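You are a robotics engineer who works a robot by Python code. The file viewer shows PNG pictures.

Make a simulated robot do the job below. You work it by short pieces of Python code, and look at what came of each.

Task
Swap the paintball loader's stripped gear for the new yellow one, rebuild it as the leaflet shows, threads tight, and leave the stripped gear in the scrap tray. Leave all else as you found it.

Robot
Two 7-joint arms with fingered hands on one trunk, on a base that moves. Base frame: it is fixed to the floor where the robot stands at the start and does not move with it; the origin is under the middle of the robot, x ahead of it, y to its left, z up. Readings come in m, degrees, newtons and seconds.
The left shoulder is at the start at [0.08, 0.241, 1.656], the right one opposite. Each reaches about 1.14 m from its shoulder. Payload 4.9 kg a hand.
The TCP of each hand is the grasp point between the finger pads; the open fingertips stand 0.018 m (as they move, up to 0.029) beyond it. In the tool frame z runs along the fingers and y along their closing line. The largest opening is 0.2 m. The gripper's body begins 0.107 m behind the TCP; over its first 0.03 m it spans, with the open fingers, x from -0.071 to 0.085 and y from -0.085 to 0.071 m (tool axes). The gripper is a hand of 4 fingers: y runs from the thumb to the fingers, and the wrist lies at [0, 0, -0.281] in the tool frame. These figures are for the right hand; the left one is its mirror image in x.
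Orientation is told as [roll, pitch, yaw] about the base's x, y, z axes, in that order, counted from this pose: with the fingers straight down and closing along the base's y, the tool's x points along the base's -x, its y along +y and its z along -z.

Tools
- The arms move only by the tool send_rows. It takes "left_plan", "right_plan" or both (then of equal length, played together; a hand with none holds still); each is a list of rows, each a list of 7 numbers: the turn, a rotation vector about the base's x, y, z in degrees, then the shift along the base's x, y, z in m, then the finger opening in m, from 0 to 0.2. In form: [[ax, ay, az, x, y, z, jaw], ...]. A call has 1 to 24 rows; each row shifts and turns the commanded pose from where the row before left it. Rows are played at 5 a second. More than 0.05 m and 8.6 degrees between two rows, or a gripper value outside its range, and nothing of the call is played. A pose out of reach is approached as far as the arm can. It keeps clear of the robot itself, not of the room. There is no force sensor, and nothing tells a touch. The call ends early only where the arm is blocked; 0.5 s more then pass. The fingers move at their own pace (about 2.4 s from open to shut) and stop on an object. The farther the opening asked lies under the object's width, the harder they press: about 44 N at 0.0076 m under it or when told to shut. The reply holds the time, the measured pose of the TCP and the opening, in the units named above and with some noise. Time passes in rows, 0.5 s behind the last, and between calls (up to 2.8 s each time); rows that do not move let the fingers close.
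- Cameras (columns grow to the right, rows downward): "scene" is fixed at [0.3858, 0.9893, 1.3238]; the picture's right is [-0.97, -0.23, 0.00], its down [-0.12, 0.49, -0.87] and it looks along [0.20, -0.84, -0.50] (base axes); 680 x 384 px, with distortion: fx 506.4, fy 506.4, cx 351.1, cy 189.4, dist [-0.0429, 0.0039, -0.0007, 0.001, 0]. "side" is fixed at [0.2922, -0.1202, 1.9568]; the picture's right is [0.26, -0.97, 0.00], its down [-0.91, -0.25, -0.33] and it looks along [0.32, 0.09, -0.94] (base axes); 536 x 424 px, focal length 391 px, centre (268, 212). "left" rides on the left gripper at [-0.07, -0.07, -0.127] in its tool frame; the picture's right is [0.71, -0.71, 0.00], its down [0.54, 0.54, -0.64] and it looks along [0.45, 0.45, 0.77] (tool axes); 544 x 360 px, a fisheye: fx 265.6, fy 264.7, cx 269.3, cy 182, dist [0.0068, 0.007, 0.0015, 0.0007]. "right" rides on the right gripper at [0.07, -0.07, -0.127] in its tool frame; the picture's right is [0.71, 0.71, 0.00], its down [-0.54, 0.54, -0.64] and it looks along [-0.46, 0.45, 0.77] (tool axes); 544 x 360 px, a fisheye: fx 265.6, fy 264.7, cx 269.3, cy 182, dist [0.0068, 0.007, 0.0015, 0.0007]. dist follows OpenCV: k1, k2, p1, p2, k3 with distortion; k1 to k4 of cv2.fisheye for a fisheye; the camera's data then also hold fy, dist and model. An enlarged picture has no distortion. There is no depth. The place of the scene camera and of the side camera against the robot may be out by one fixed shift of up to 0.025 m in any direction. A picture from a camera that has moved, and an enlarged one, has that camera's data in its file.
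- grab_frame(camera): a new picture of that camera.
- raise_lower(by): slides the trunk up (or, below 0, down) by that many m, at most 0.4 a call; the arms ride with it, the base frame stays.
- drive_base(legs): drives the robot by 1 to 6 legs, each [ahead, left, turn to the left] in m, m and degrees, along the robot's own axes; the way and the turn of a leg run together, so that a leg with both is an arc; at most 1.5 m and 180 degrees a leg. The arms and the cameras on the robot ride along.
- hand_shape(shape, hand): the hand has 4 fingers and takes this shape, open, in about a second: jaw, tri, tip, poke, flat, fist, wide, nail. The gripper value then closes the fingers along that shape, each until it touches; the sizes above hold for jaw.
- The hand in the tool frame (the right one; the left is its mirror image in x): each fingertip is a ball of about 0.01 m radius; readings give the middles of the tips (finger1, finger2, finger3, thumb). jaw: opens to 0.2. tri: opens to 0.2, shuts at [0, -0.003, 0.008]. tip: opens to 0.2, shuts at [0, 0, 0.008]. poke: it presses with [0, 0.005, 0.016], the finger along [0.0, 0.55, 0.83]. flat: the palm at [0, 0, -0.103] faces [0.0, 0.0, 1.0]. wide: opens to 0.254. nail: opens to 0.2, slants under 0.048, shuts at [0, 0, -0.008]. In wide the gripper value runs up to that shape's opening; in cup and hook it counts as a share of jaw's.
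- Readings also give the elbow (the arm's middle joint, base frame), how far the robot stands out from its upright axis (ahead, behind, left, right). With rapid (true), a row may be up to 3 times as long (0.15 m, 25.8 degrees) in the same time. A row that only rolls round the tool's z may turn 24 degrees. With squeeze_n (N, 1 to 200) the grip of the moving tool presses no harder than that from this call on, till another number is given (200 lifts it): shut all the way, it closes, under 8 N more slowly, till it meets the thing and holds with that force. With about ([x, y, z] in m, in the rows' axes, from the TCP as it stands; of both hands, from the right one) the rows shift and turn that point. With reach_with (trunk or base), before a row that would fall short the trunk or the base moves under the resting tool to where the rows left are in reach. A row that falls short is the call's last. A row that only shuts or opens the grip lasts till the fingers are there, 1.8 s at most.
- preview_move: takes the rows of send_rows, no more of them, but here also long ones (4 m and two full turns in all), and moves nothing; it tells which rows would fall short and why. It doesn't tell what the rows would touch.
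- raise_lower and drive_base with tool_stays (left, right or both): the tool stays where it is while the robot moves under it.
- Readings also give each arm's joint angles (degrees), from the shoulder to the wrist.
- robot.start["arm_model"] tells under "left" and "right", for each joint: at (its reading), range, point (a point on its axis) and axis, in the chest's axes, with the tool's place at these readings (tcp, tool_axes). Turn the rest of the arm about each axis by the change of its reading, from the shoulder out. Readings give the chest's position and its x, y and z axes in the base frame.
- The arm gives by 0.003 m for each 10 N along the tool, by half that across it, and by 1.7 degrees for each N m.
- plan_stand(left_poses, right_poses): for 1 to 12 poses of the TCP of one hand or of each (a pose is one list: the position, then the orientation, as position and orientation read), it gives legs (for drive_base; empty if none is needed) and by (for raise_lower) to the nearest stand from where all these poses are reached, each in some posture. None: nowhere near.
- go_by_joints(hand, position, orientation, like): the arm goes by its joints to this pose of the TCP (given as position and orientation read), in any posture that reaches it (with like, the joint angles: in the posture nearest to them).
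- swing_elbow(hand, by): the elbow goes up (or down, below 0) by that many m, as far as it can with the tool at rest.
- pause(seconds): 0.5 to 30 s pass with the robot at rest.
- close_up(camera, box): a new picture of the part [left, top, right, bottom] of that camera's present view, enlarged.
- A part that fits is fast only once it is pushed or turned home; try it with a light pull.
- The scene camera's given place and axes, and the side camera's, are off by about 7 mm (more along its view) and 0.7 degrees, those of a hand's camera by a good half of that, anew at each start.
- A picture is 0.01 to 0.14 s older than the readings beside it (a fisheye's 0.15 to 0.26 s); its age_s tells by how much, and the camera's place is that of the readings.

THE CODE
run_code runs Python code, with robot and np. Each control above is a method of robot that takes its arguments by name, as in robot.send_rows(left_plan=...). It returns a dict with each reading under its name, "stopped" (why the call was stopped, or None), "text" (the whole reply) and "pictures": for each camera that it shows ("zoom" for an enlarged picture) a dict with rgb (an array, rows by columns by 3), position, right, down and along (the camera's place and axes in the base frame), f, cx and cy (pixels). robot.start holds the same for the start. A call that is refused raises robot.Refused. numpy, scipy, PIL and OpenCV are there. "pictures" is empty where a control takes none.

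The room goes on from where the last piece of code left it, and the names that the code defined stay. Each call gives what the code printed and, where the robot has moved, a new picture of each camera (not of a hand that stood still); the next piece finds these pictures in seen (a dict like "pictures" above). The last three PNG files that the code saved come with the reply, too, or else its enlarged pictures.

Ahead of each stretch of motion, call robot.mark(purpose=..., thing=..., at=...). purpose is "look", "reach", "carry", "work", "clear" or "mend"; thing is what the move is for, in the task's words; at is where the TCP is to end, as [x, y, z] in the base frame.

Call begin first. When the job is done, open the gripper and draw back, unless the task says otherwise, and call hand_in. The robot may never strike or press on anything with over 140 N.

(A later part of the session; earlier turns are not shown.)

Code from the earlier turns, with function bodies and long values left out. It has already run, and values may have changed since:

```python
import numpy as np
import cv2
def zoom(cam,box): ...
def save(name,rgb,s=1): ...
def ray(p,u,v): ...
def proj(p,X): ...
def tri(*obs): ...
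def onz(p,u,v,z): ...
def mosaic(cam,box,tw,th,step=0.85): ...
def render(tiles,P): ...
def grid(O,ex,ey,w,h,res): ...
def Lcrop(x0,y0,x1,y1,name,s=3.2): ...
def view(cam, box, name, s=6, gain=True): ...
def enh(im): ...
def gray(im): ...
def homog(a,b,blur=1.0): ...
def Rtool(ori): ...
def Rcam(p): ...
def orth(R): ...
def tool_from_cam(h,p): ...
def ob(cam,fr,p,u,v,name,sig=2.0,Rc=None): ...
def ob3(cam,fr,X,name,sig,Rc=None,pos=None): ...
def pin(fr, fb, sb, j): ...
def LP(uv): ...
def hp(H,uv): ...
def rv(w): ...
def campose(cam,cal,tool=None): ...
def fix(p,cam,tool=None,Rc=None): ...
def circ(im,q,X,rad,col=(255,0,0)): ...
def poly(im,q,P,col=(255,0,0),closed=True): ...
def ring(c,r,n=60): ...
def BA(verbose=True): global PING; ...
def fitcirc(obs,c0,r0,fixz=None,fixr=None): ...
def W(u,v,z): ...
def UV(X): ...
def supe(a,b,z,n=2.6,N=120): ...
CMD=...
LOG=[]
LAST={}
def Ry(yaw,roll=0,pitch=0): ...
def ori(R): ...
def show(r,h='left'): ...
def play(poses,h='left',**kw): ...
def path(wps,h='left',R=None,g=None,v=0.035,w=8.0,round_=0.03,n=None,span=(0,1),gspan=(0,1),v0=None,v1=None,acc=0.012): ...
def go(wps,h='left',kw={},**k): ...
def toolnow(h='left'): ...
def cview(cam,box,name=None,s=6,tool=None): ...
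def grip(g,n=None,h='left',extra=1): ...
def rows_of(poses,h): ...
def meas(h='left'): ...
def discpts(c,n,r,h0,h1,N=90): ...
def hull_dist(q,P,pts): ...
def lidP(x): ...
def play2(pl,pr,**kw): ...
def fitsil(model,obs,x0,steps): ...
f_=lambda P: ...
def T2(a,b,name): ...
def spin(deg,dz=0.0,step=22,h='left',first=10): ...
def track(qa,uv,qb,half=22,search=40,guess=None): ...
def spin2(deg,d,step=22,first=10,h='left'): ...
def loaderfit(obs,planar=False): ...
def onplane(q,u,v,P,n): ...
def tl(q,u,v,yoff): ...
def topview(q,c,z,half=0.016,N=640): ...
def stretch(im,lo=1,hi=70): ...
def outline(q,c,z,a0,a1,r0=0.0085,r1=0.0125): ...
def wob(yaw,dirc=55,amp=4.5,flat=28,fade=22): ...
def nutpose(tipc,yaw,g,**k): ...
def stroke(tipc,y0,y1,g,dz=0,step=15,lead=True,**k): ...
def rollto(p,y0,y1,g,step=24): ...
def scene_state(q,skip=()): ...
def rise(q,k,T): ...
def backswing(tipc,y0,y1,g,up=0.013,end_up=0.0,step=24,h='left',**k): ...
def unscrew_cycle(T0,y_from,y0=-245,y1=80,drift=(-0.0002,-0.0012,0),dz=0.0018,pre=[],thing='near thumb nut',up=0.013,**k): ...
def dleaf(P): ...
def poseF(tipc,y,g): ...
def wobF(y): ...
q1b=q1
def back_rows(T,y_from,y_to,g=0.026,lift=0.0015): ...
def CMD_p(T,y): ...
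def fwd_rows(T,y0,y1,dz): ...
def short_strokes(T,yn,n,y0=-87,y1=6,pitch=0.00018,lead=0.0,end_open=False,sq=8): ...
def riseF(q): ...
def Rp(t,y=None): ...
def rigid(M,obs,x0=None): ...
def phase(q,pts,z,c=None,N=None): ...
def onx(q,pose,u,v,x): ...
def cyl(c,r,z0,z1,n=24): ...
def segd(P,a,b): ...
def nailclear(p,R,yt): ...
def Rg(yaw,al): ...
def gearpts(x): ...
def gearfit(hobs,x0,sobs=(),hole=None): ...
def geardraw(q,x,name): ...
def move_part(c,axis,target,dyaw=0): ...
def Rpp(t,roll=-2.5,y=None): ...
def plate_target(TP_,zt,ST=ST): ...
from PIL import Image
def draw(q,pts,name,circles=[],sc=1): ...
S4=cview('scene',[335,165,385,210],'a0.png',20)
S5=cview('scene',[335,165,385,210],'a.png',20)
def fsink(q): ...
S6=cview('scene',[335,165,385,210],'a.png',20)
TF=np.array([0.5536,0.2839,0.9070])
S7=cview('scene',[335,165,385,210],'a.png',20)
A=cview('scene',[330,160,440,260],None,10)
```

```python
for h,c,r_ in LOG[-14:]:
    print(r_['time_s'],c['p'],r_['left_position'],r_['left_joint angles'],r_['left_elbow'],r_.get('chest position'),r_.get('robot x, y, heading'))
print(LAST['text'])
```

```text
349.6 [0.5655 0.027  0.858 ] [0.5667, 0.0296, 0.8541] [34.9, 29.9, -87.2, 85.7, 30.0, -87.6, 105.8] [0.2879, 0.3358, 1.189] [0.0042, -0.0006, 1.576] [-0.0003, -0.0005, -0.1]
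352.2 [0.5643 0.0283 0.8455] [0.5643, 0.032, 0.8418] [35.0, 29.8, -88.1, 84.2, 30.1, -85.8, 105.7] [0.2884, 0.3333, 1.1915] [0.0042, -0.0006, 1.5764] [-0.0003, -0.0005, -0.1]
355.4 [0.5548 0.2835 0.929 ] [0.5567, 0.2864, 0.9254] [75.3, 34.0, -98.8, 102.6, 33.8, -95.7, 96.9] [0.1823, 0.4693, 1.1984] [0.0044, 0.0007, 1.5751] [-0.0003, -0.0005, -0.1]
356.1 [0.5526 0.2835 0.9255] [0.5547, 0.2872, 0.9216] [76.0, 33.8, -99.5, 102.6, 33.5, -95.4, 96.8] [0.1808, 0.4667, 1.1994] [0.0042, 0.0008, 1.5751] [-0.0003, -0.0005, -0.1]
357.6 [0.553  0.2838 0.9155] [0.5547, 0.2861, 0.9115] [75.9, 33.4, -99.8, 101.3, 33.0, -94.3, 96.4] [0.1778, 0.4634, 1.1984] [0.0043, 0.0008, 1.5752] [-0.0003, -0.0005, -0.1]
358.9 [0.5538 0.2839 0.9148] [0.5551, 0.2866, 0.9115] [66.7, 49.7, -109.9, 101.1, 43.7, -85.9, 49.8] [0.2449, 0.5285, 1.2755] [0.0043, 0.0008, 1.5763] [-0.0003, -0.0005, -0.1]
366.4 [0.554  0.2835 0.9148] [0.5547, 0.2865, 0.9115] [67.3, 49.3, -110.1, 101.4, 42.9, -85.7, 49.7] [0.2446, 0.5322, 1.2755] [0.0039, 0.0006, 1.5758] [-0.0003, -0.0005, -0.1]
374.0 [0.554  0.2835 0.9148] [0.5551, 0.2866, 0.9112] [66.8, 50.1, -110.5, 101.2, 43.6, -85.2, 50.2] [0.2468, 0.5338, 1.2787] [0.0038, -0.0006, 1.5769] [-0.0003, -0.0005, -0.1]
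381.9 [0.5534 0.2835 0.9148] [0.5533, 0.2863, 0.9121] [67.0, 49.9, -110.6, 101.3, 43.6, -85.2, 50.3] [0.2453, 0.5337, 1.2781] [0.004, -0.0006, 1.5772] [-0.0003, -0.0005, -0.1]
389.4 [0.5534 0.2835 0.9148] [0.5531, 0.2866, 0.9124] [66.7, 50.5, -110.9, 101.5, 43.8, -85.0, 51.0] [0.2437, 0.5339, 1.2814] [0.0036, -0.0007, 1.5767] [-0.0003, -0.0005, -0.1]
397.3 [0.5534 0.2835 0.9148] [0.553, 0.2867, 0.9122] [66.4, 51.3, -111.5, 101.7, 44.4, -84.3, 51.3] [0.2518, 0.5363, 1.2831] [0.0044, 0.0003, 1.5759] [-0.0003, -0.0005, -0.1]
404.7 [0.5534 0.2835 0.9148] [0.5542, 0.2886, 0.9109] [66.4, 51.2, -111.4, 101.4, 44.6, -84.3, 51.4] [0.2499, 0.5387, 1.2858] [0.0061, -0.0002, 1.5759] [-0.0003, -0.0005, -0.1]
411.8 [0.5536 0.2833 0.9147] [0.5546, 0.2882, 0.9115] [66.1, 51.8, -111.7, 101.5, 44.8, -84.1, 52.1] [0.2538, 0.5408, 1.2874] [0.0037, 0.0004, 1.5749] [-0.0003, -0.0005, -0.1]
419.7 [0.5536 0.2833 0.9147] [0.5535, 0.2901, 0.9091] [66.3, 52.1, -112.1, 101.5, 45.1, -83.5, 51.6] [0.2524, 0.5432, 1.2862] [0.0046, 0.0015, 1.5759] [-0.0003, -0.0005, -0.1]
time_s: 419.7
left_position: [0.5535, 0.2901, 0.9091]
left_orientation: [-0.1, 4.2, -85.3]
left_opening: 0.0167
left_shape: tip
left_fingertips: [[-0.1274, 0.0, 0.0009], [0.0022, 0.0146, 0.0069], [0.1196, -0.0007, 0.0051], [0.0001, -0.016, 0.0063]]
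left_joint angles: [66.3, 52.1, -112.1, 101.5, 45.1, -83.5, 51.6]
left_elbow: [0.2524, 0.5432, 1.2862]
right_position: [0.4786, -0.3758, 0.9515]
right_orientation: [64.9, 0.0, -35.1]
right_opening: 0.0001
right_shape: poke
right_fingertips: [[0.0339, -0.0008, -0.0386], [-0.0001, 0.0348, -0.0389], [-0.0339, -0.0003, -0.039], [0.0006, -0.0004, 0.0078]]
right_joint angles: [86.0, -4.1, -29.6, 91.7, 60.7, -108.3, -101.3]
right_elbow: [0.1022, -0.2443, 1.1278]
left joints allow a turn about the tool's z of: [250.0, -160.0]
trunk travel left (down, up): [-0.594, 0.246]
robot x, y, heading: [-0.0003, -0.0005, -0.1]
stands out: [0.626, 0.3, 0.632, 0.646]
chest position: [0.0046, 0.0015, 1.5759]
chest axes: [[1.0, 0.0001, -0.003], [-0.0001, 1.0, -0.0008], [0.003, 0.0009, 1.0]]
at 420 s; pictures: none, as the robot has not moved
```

```python
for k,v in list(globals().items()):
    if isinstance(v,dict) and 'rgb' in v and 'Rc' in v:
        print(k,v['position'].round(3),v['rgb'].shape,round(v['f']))
Lz=cview('left',[245,140,285,180],'l.png',22,tool=meas('left'))
def enh(im,gam=0.5): return (255*(np.clip(im/np.percentile(im,99.5),0,1))**gam).astype(np.uint8)
Anow=cview('scene',[330,160,440,260],None,10)
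c=lambda q:cv2.resize(q['rgb'][250:480,180:480],None,fx=3,fy=3,interpolation=cv2.INTER_CUBIC)
Image.fromarray(np.vstack([enh(c(q1b)),enh(c(Anow))])).save('a.png')
```

```text
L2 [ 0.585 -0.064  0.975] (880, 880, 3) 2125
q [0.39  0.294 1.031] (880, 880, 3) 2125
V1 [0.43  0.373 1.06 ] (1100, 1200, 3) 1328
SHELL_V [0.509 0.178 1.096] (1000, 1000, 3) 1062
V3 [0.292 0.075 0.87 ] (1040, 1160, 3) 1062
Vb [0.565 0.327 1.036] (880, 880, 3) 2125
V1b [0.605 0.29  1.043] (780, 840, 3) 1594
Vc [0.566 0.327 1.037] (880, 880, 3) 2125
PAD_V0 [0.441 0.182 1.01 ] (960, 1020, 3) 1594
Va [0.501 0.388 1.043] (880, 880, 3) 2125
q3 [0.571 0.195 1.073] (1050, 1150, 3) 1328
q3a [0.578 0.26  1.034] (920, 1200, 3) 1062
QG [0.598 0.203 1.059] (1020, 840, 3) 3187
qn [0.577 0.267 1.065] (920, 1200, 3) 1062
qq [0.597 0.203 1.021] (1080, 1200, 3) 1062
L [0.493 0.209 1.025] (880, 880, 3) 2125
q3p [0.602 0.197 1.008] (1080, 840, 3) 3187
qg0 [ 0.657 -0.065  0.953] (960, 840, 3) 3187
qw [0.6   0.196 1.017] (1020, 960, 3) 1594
at 420 s; pictures: l.png, a.png
```

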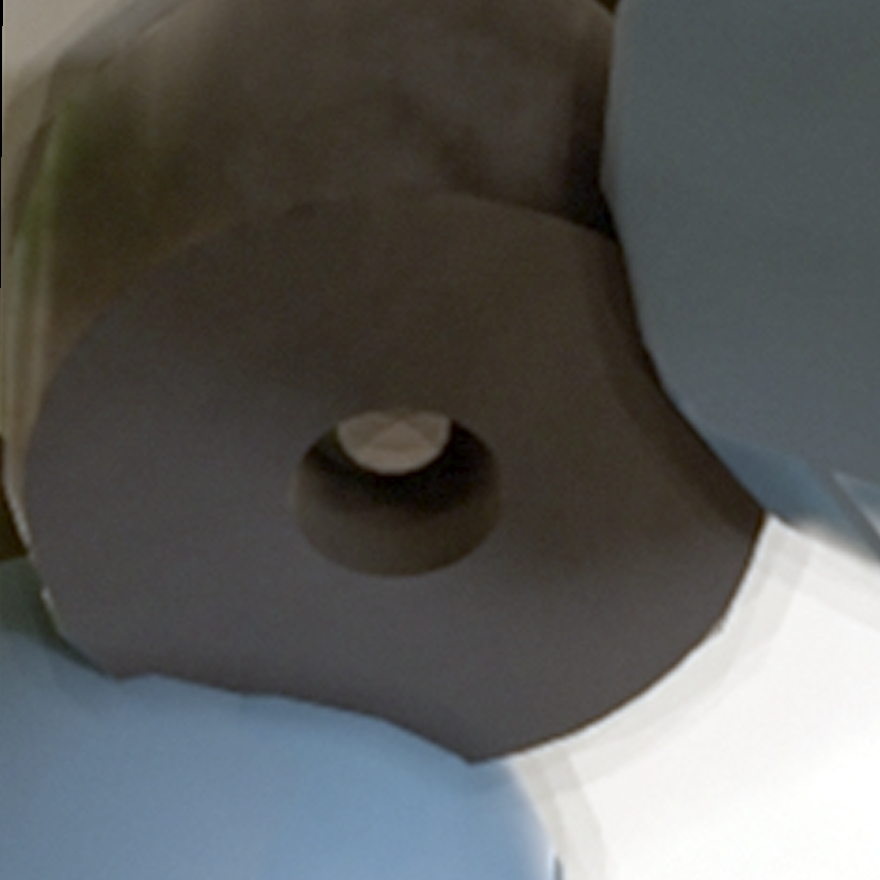

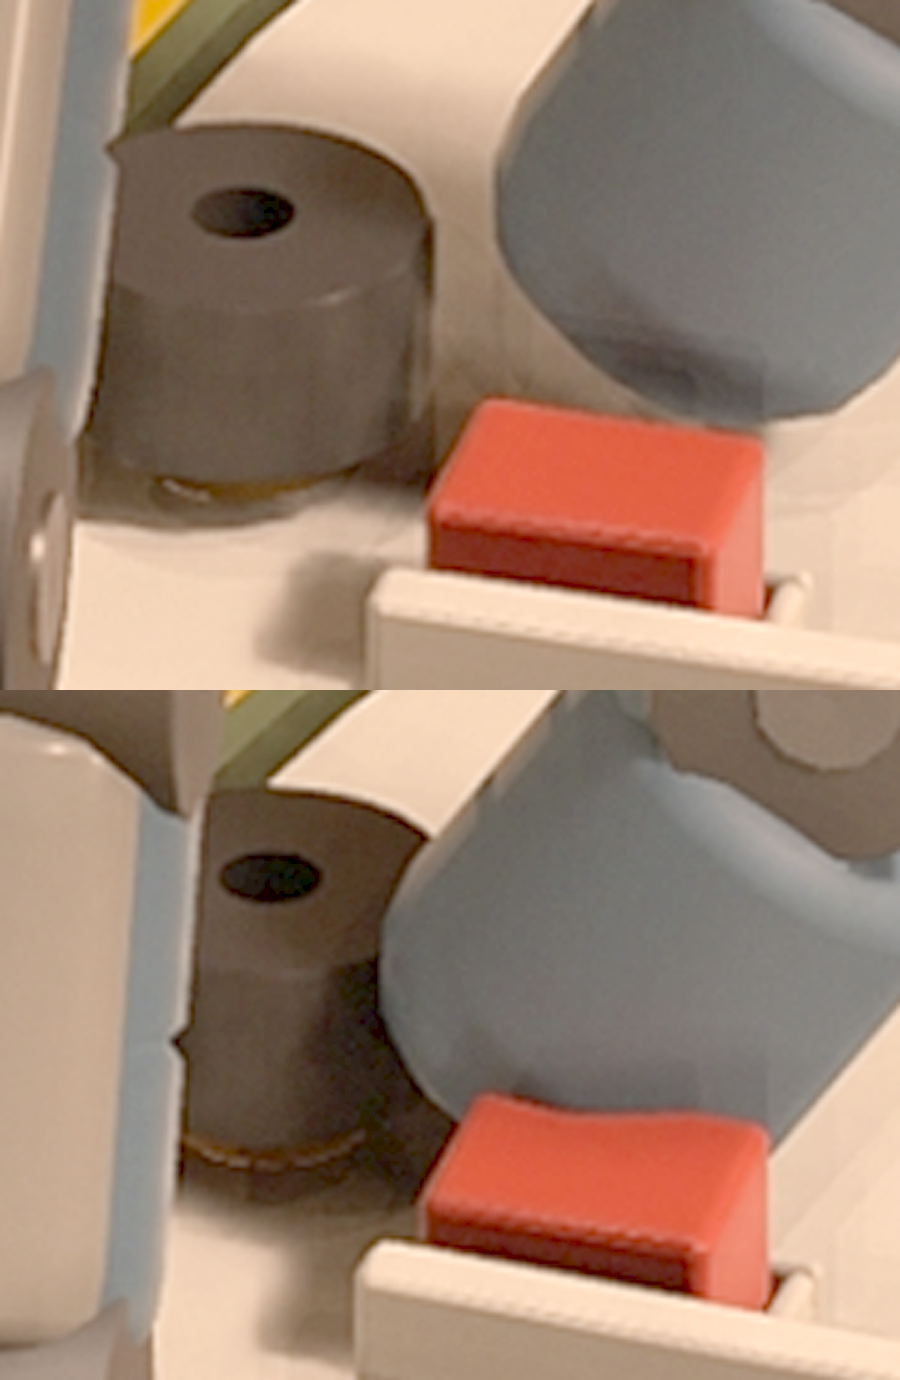

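```python
def depth(q,hole,stud,ztop=0.9036):
    P=onz(q,*hole,ztop); o,d=ray(q,*stud); t=(P-o)[:2]@d[:2]/(d[:2]@d[:2]); return P,round(float(ztop-(o+t*d)[2])*1000,2)
print(depth(Lz,(397,491),(393,428)))
TF=np.array([0.5536,0.2839,0.9074])
b=back_rows(TF,-85,6); b[0]=(CMD['left']['p'],b[0][1],b[0][2])
r=play(b,'left',rapid=True); print(r['left_fingertips'])
L=cview('left',[215,100,325,210],'l.png',8,tool=meas('left'))
Lz2=cview('left',[250,145,290,185],'b.png',22,tool=meas('left'))
A=cview('scene',[330,160,440,260],'a.png',10)
```

```text
(array([0.554 , 0.2848, 0.9036]), 2.72)
t 422.0 stop None pos [0.5535, 0.2886, 0.9116] ori [-0.3, -2.6, 6.4] open 0.0257 | cmd [0.5532 0.2839 0.9154] [ 0. -3.  6.] d(mm) [ 0.3  4.7 -3.8]
[[-0.1412, -0.0009, -0.0093], [0.0003, 0.0222, 0.0076], [0.1399, -0.0003, -0.0072], [0.0007, -0.0227, 0.0069]]
at 422 s; pictures: scene, left, side, l.png, b.png, a.png
```

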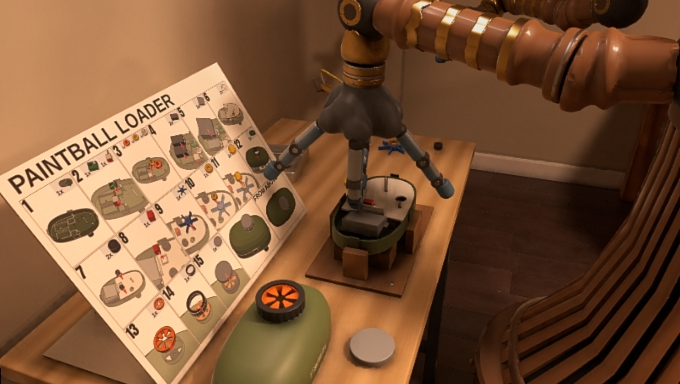

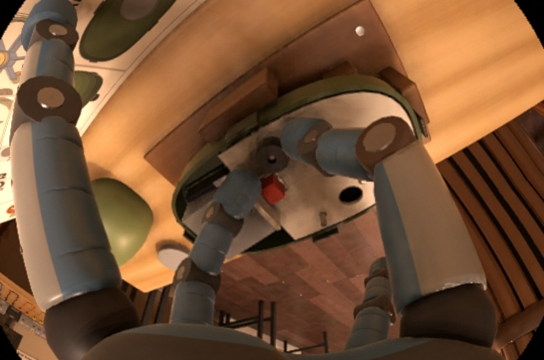

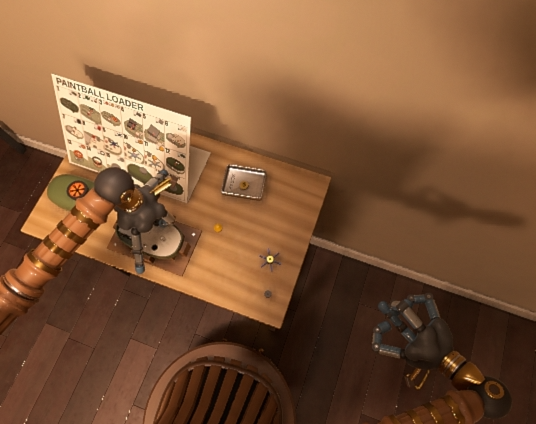

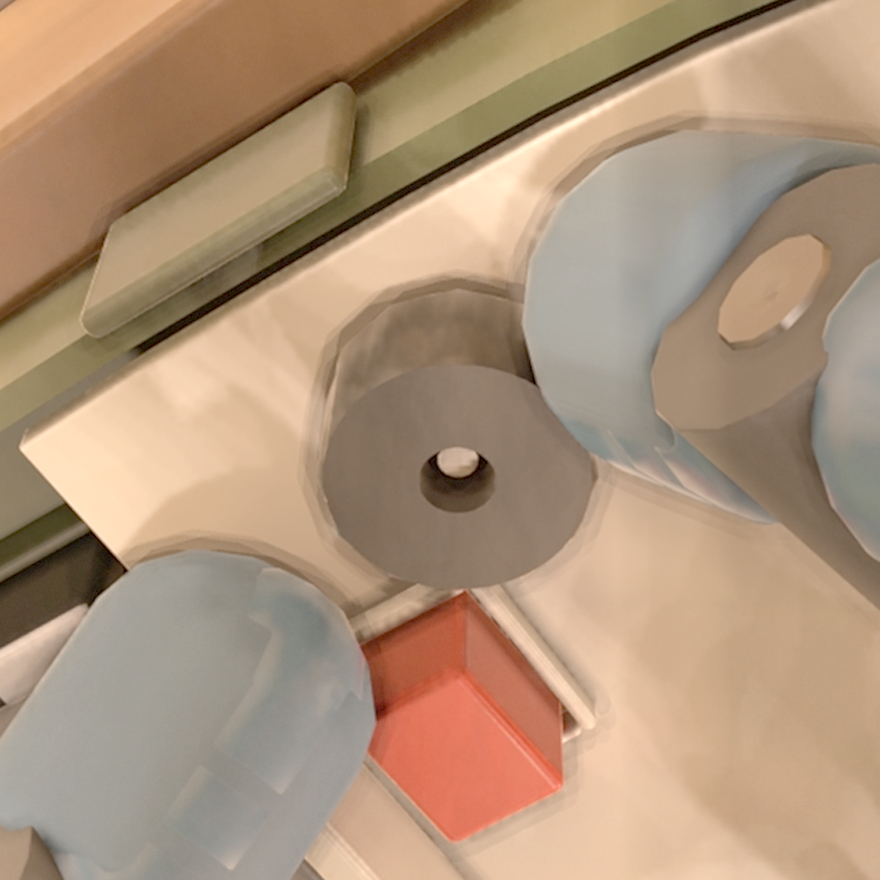

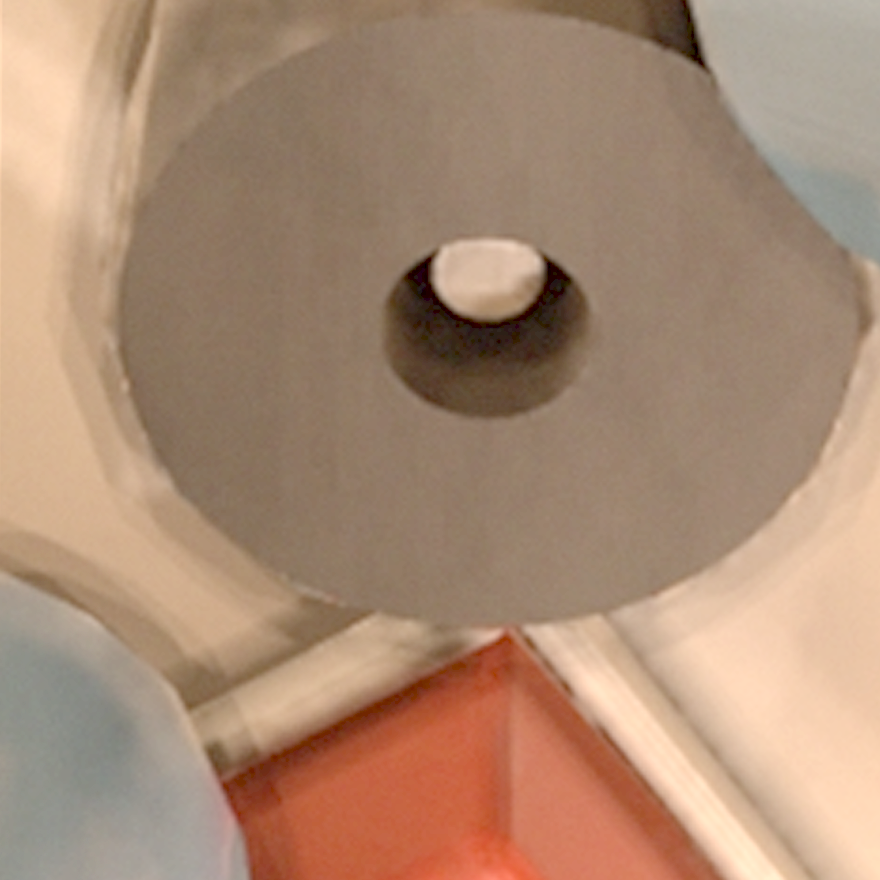

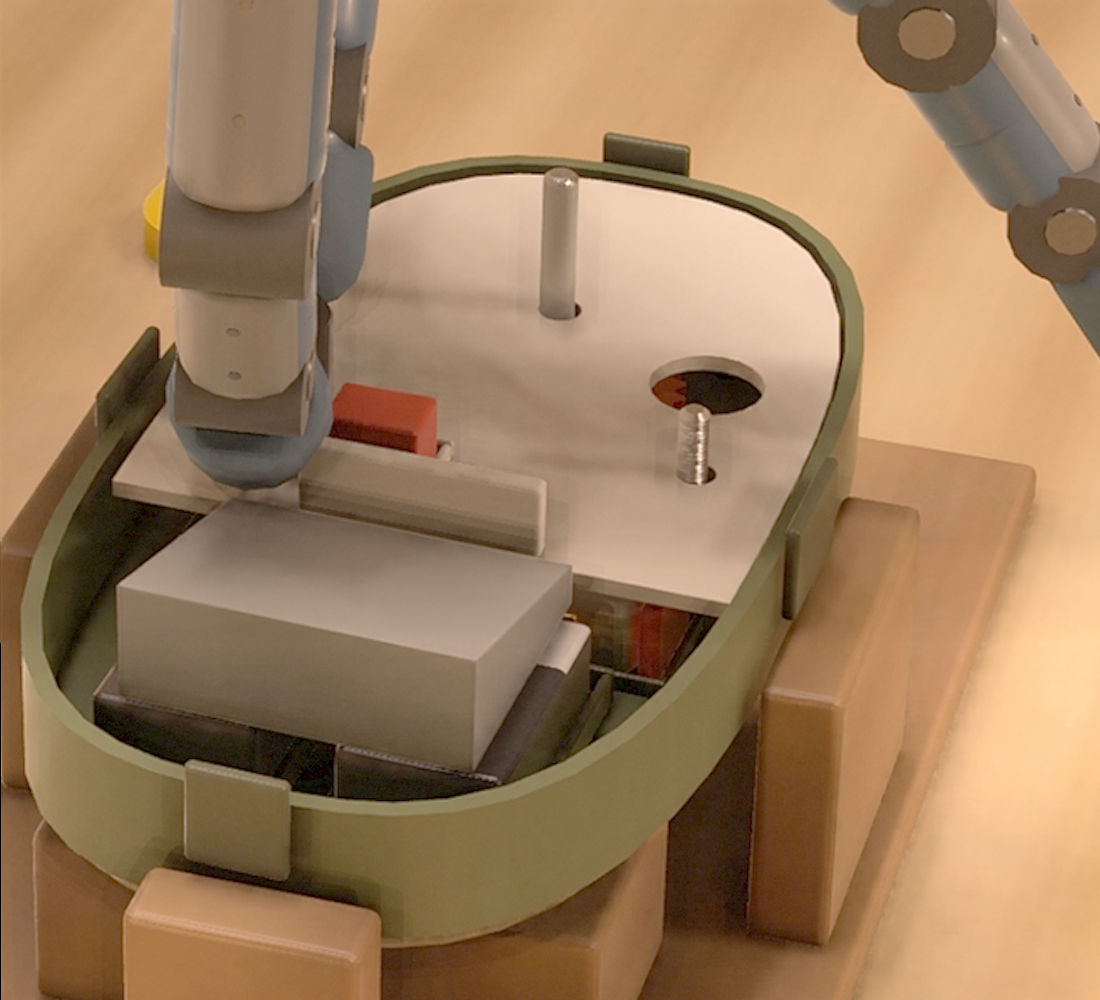

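```python
P,dp=depth(Lz2,(488,328),(488,276)); pm,Rm=meas(); print(P,dp,'in tool',Rm.T@(P-pm),'tip centre',pm+Rm@np.array([0,0,0.008]))
print(fitcirc([(Lz2,[(122,320),(490,10),(490,627),(860,330),(220,105),(225,540),(755,540)])],P,0.0102,fixr=0.0101))
```

```text
[0.5559 0.2854 0.9036] 2.6 in tool [-0.0017 -0.0034  0.0081] tip centre [0.5539 0.2886 0.9036]
(array([0.5553, 0.2859, 0.9025, 0.0101]), 6e-05)
at 422 s; pictures: none, as the robot has not moved
```

```python
TF=np.array([0.5548,0.2812,0.9072])
ps=[poseF(TF,6,0.026),poseF(TF,6,0.0)]
r=play(ps,'left',squeeze_n=16); print(r['left_fingertips'])
La=cview('left',[240,130,300,190],None,12,tool=meas('left'))
r=play([poseF(TF,y,0.0) for y in (2,-4,-10)],'left'); print(r['left_fingertips'])
Lb=cview('left',[240,130,300,190],None,12,tool=meas('left'))
Image.fromarray(np.hstack([enh(La['rgb'],0.6),enh(Lb['rgb'],0.6)])).save('l.png')
```

```text
t 423.7 stop None pos [0.5546, 0.2875, 0.9097] ori [0.0, -2.5, 6.0] open 0.0203 | cmd [0.5544 0.2812 0.9152] [ 0. -3.  6.] d(mm) [ 0.2  6.3 -5.5]
[[-0.1312, 0.0004, -0.0009], [-0.0001, 0.0153, 0.0075], [0.1283, -0.0003, -0.0007], [0.0006, -0.0188, 0.0073]]
t 424.7 stop None pos [0.5551, 0.2874, 0.9098] ori [0.0, -1.9, -10.1] open 0.02 | cmd [0.5545 0.2813 0.9152] [  0.   -2.1 -10. ] d(mm) [ 0.6  6.1 -5.4]
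[[-0.1232, 0.0002, 0.004], [0.0017, 0.017, 0.0071], [0.1162, 0.0001, 0.0063], [-0.0002, -0.0179, 0.0056]]
at 425 s; pictures: scene, left, side, l.png
```

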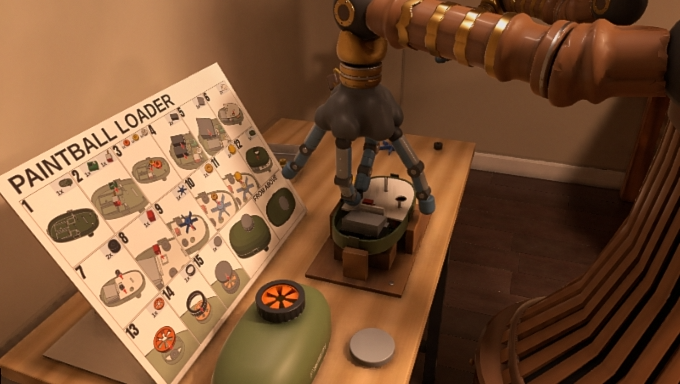

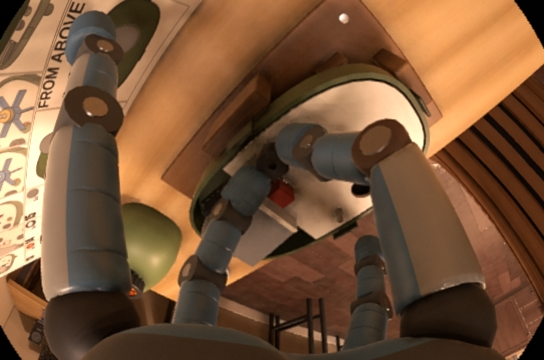

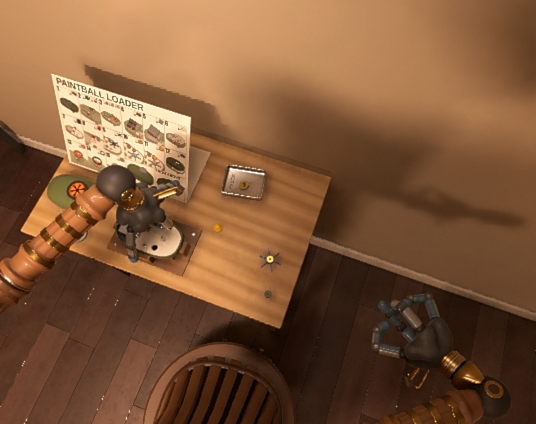

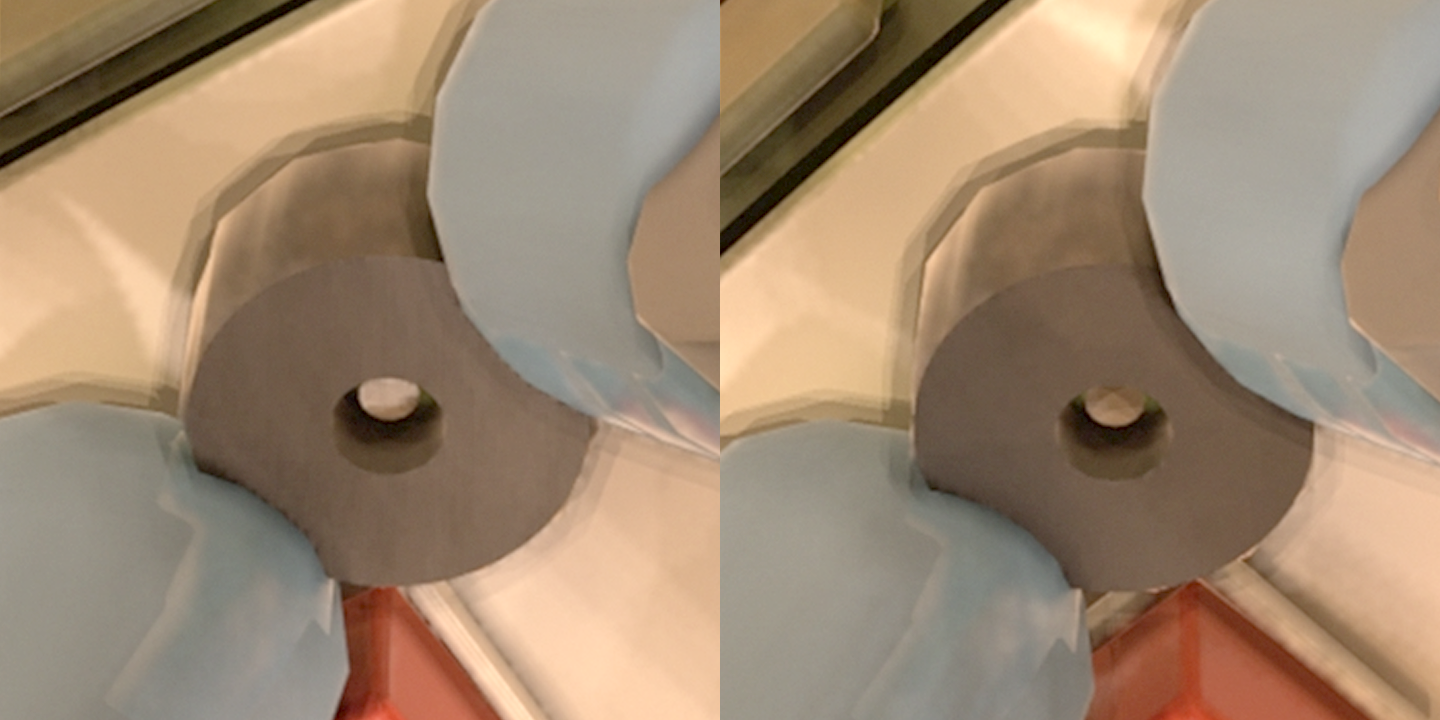

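```python
TF2=TF+[0,-0.0008,0.0005]
r=play([poseF(TF+(TF2-TF)*f,y,0.0) for y,f in ((-15,0.5),(-20,1))],'left'); print(r['left_fingertips'])
Lc=cview('left',[240,130,300,190],None,12,tool=meas('left'))
r=play([poseF(TF2,y,0.0) for y in (-25,-30)],'left'); print(r['left_fingertips'])
Ld=cview('left',[240,130,300,190],None,12,tool=meas('left'))
def topview(q,c,z,half=0.014,n=500):
    """level view of the plane z around c, +x up, +y left"""
    t=np.linspace(half,-half,n); X,Y=np.meshgrid(t,t,indexing='ij'); P=np.stack([c[0]+X,c[1]+Y,np.full_like(X,z)],-1)
    uv=proj(q,P).astype(np.float32); return cv2.remap(q['rgb'],uv[...,0],uv[...,1],cv2.INTER_CUBIC)
Image.fromarray(np.hstack([enh(Lc['rgb'],0.6),enh(Ld['rgb'],0.6)])).save('l.png')
```

```text
t 425.5 stop None pos [0.555, 0.287, 0.9101] ori [0.1, -0.3, -19.8] open 0.0199 | cmd [0.5548 0.2804 0.9157] [  0.   -0.4 -20. ] d(mm) [ 0.2  6.6 -5.6]
[[-0.1245, 0.0002, 0.0044], [0.0029, 0.0152, 0.0069], [0.1158, -0.0006, 0.0071], [-0.0002, -0.0179, 0.0056]]
t 427.0 stop None pos [0.5554, 0.2852, 0.9109] ori [0.2, 1.7, -29.7] open 0.0192 | cmd [0.555  0.2803 0.9157] [  0.    1.4 -30. ] d(mm) [ 0.4  4.9 -4.8]
[[-0.1245, 0.0002, 0.0044], [0.0012, 0.0154, 0.0065], [0.1158, -0.0006, 0.0071], [0.0003, -0.0171, 0.0065]]
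at 427 s; pictures: scene, left, side, l.png
```

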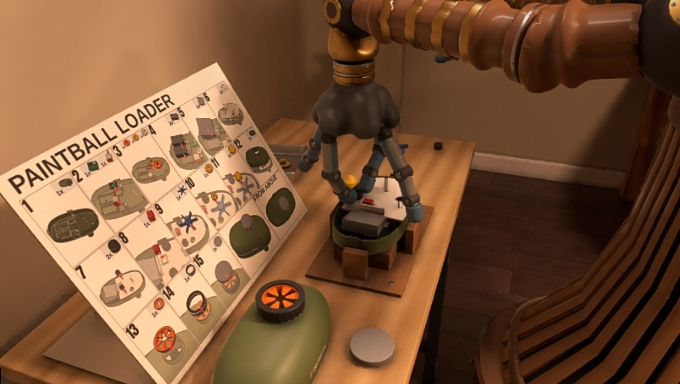

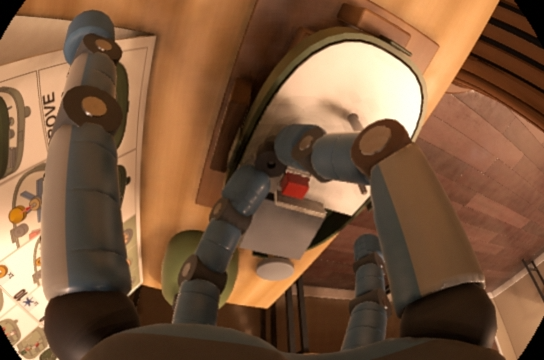

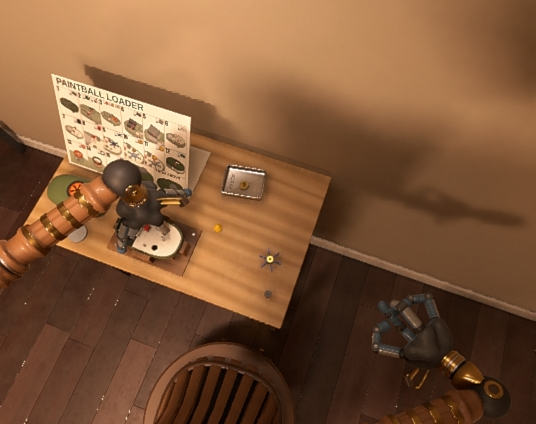

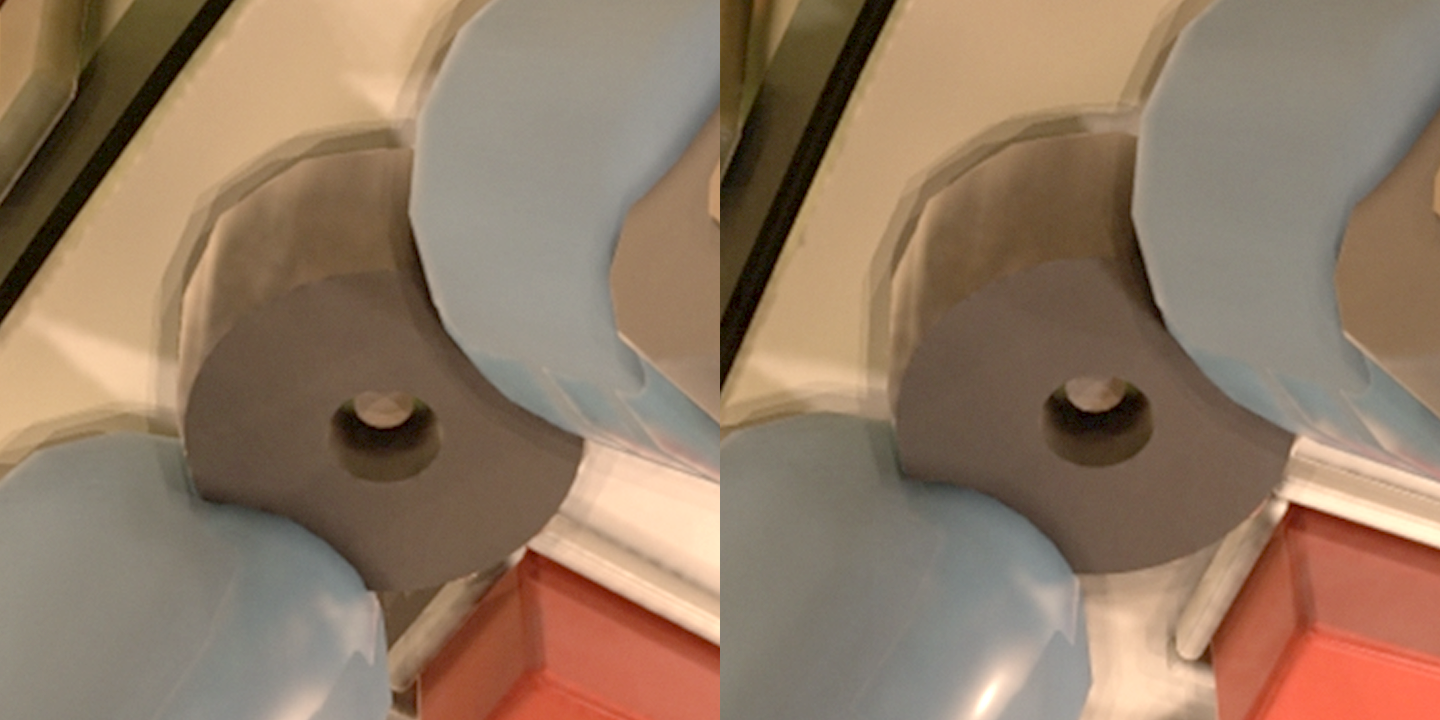

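```python
A=cview('scene',[330,160,440,260],'a.png',10)
B=cview('side',[100,195,210,280],'b.png',12)
```

```text
at 427 s; pictures: a.png, b.png
```

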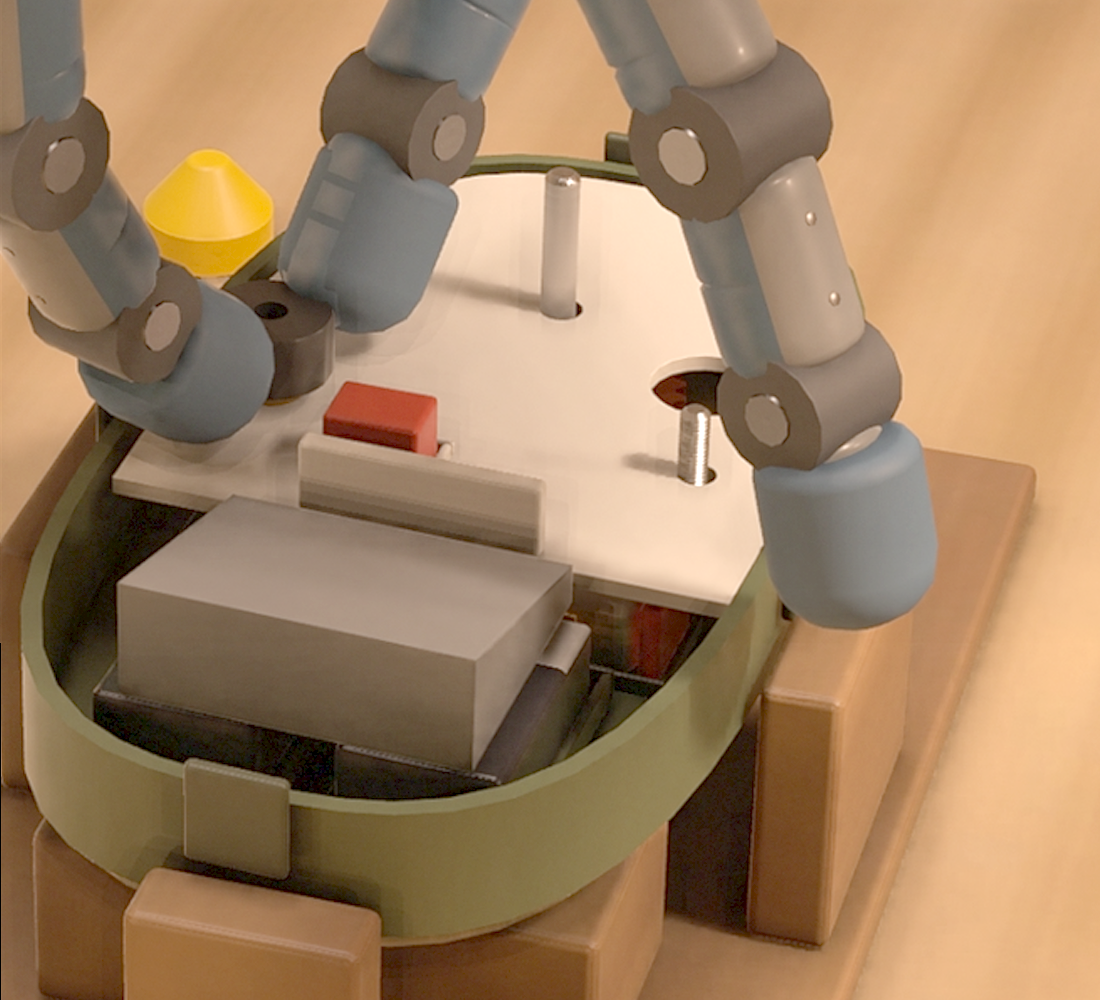

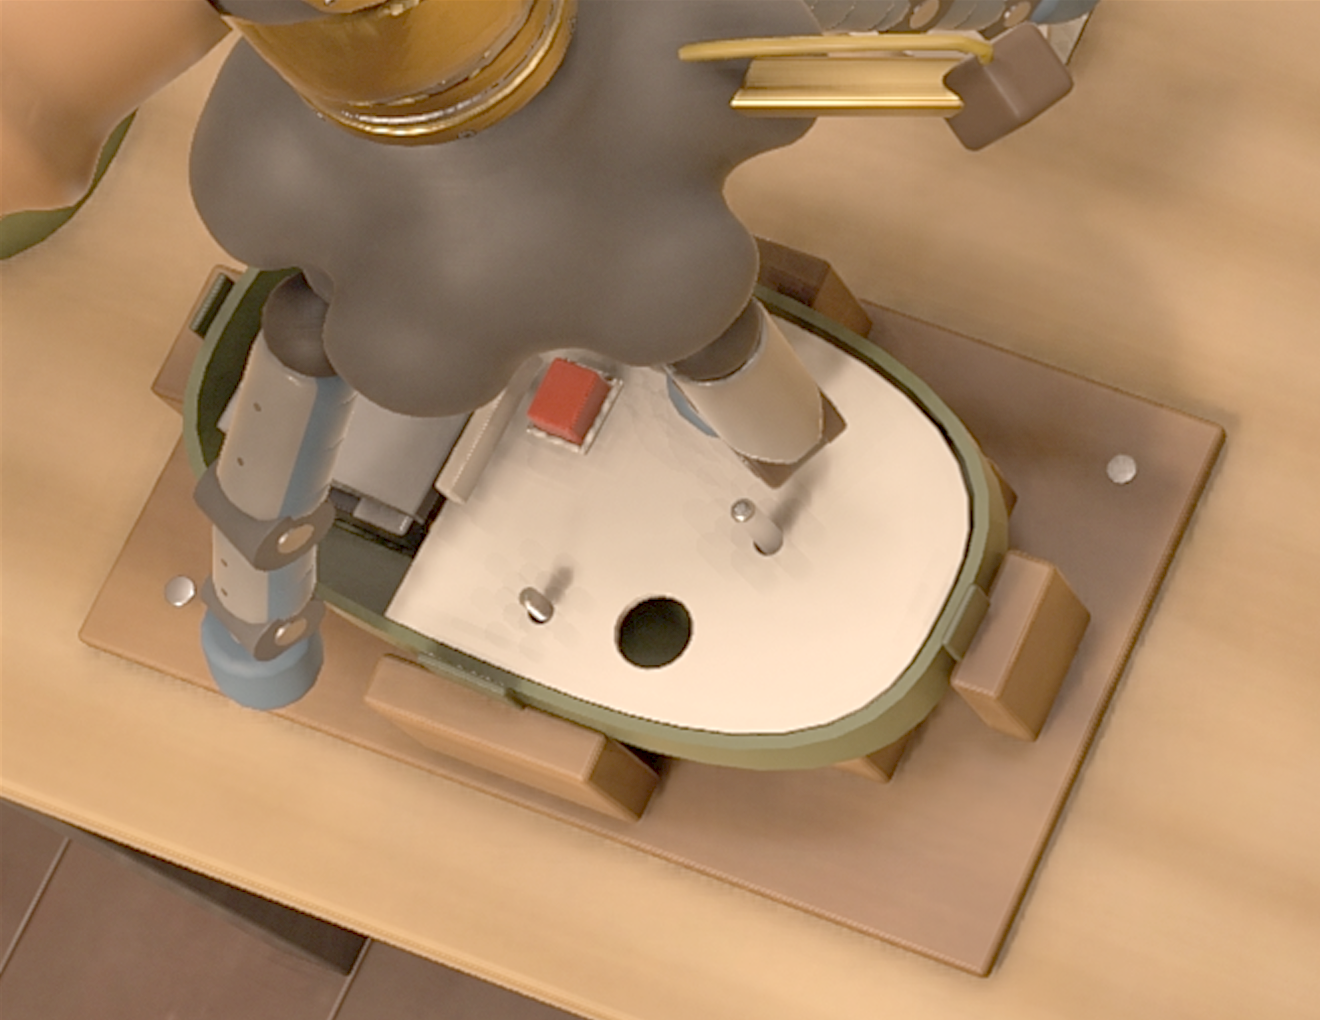

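```python
def polar(q,hole,ztop=0.9036,dz=0.0105,a0=-180,a1=180,r0=0.0075,r1=0.0125):
    c=onz(q,*hole,ztop); a=np.radians(np.arange(a0,a1,0.25)); rr=np.linspace(r1,r0,170)
    Aa,Rr_=np.meshgrid(a,rr); P=np.stack([c[0]+Rr_*np.cos(Aa),c[1]+Rr_*np.sin(Aa),np.full_like(Aa,ztop-dz)],-1)
    uv=proj(q,P).astype(np.float32); im=enh(cv2.remap(q['rgb'],uv[...,0],uv[...,1],cv2.INTER_CUBIC),0.6)
    for t in range(a0,a1,10): cv2.line(im,(int((t-a0)*4),0),(int((t-a0)*4),12 if t%30 else 25),(0,0,255),1)
    return im
ims=[polar(q_,h_,a0=-150,a1=90) for q_,h_ in ((La,(388,426)),(Lb,(393,432)),(Lc,(385,435)),(Ld,(378,418)))]
Image.fromarray(cv2.resize(np.vstack(ims),None,fx=1.4,fy=1.4)).save('l.png')
```

```text
at 427 s; pictures: l.png
```

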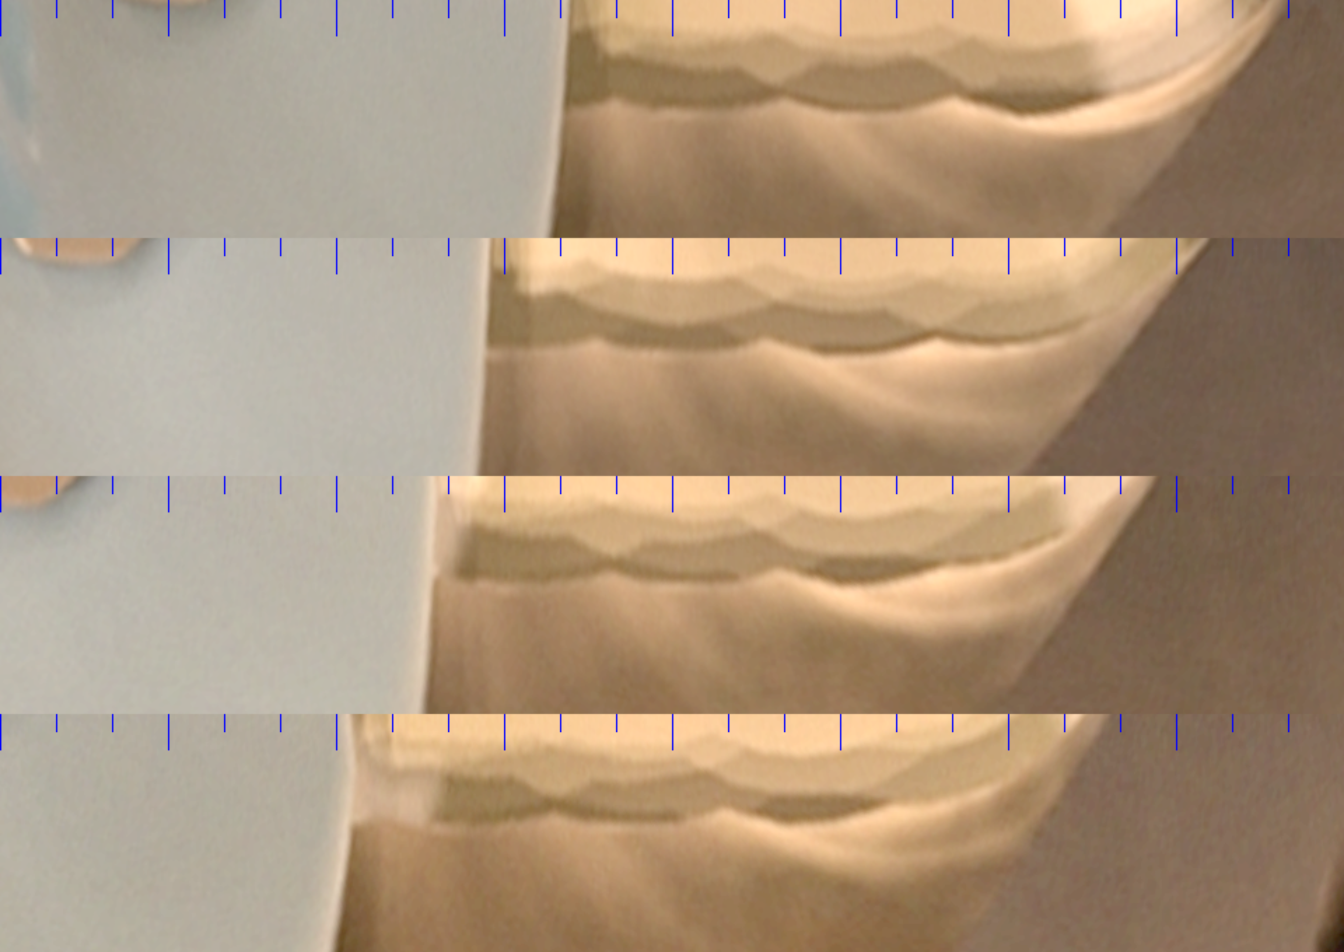

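```python
def holeuv(q,guess):
    """centre of the nut's hole, refined by tracking from the last picture"""
    return guess
Ls=[]
for ys in ((-36,-42),(-48,-54),(-60,-66)):
    r=play([poseF(TF2,y,0.0) for y in ys],'left'); print(r['left_fingertips'])
    Ls.append(cview('left',[240,130,300,190],None,12,tool=meas('left')))
Image.fromarray(np.hstack([enh(q_['rgb'],0.6)[60:660,100:660] for q_ in Ls])).save('l.png')
```

```text
t 427.9 stop None pos [0.5546, 0.2858, 0.9114] ori [-0.4, 3.8, -41.7] open 0.0198 | cmd [0.5552 0.2801 0.9157] [  0.    3.5 -42. ] d(mm) [-0.6  5.7 -4.3]
[[-0.1245, 0.0002, 0.0044], [0.001, 0.0147, 0.0071], [0.1158, -0.0006, 0.0071], [-0.0002, -0.0178, 0.0058]]
t 428.8 stop None pos [0.5546, 0.2854, 0.9117] ori [0.0, 4.2, -53.9] open 0.0199 | cmd [0.5551 0.2799 0.9157] [  0.   4. -54.] d(mm) [-0.5  5.5 -4. ]
[[-0.1245, 0.0002, 0.0044], [0.001, 0.0147, 0.0071], [0.1158, -0.0006, 0.0071], [-0.0002, -0.0178, 0.0058]]
t 429.7 stop None pos [0.5554, 0.2854, 0.9113] ori [0.1, 4.3, -65.5] open 0.0199 | cmd [0.555  0.2799 0.9157] [ -0.   4. -66.] d(mm) [ 0.4  5.5 -4.4]
[[-0.1245, 0.0002, 0.0044], [0.001, 0.0147, 0.0071], [0.1158, -0.0006, 0.0071], [-0.0002, -0.0178, 0.0058]]
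at 430 s; pictures: scene, left, side, l.png
```

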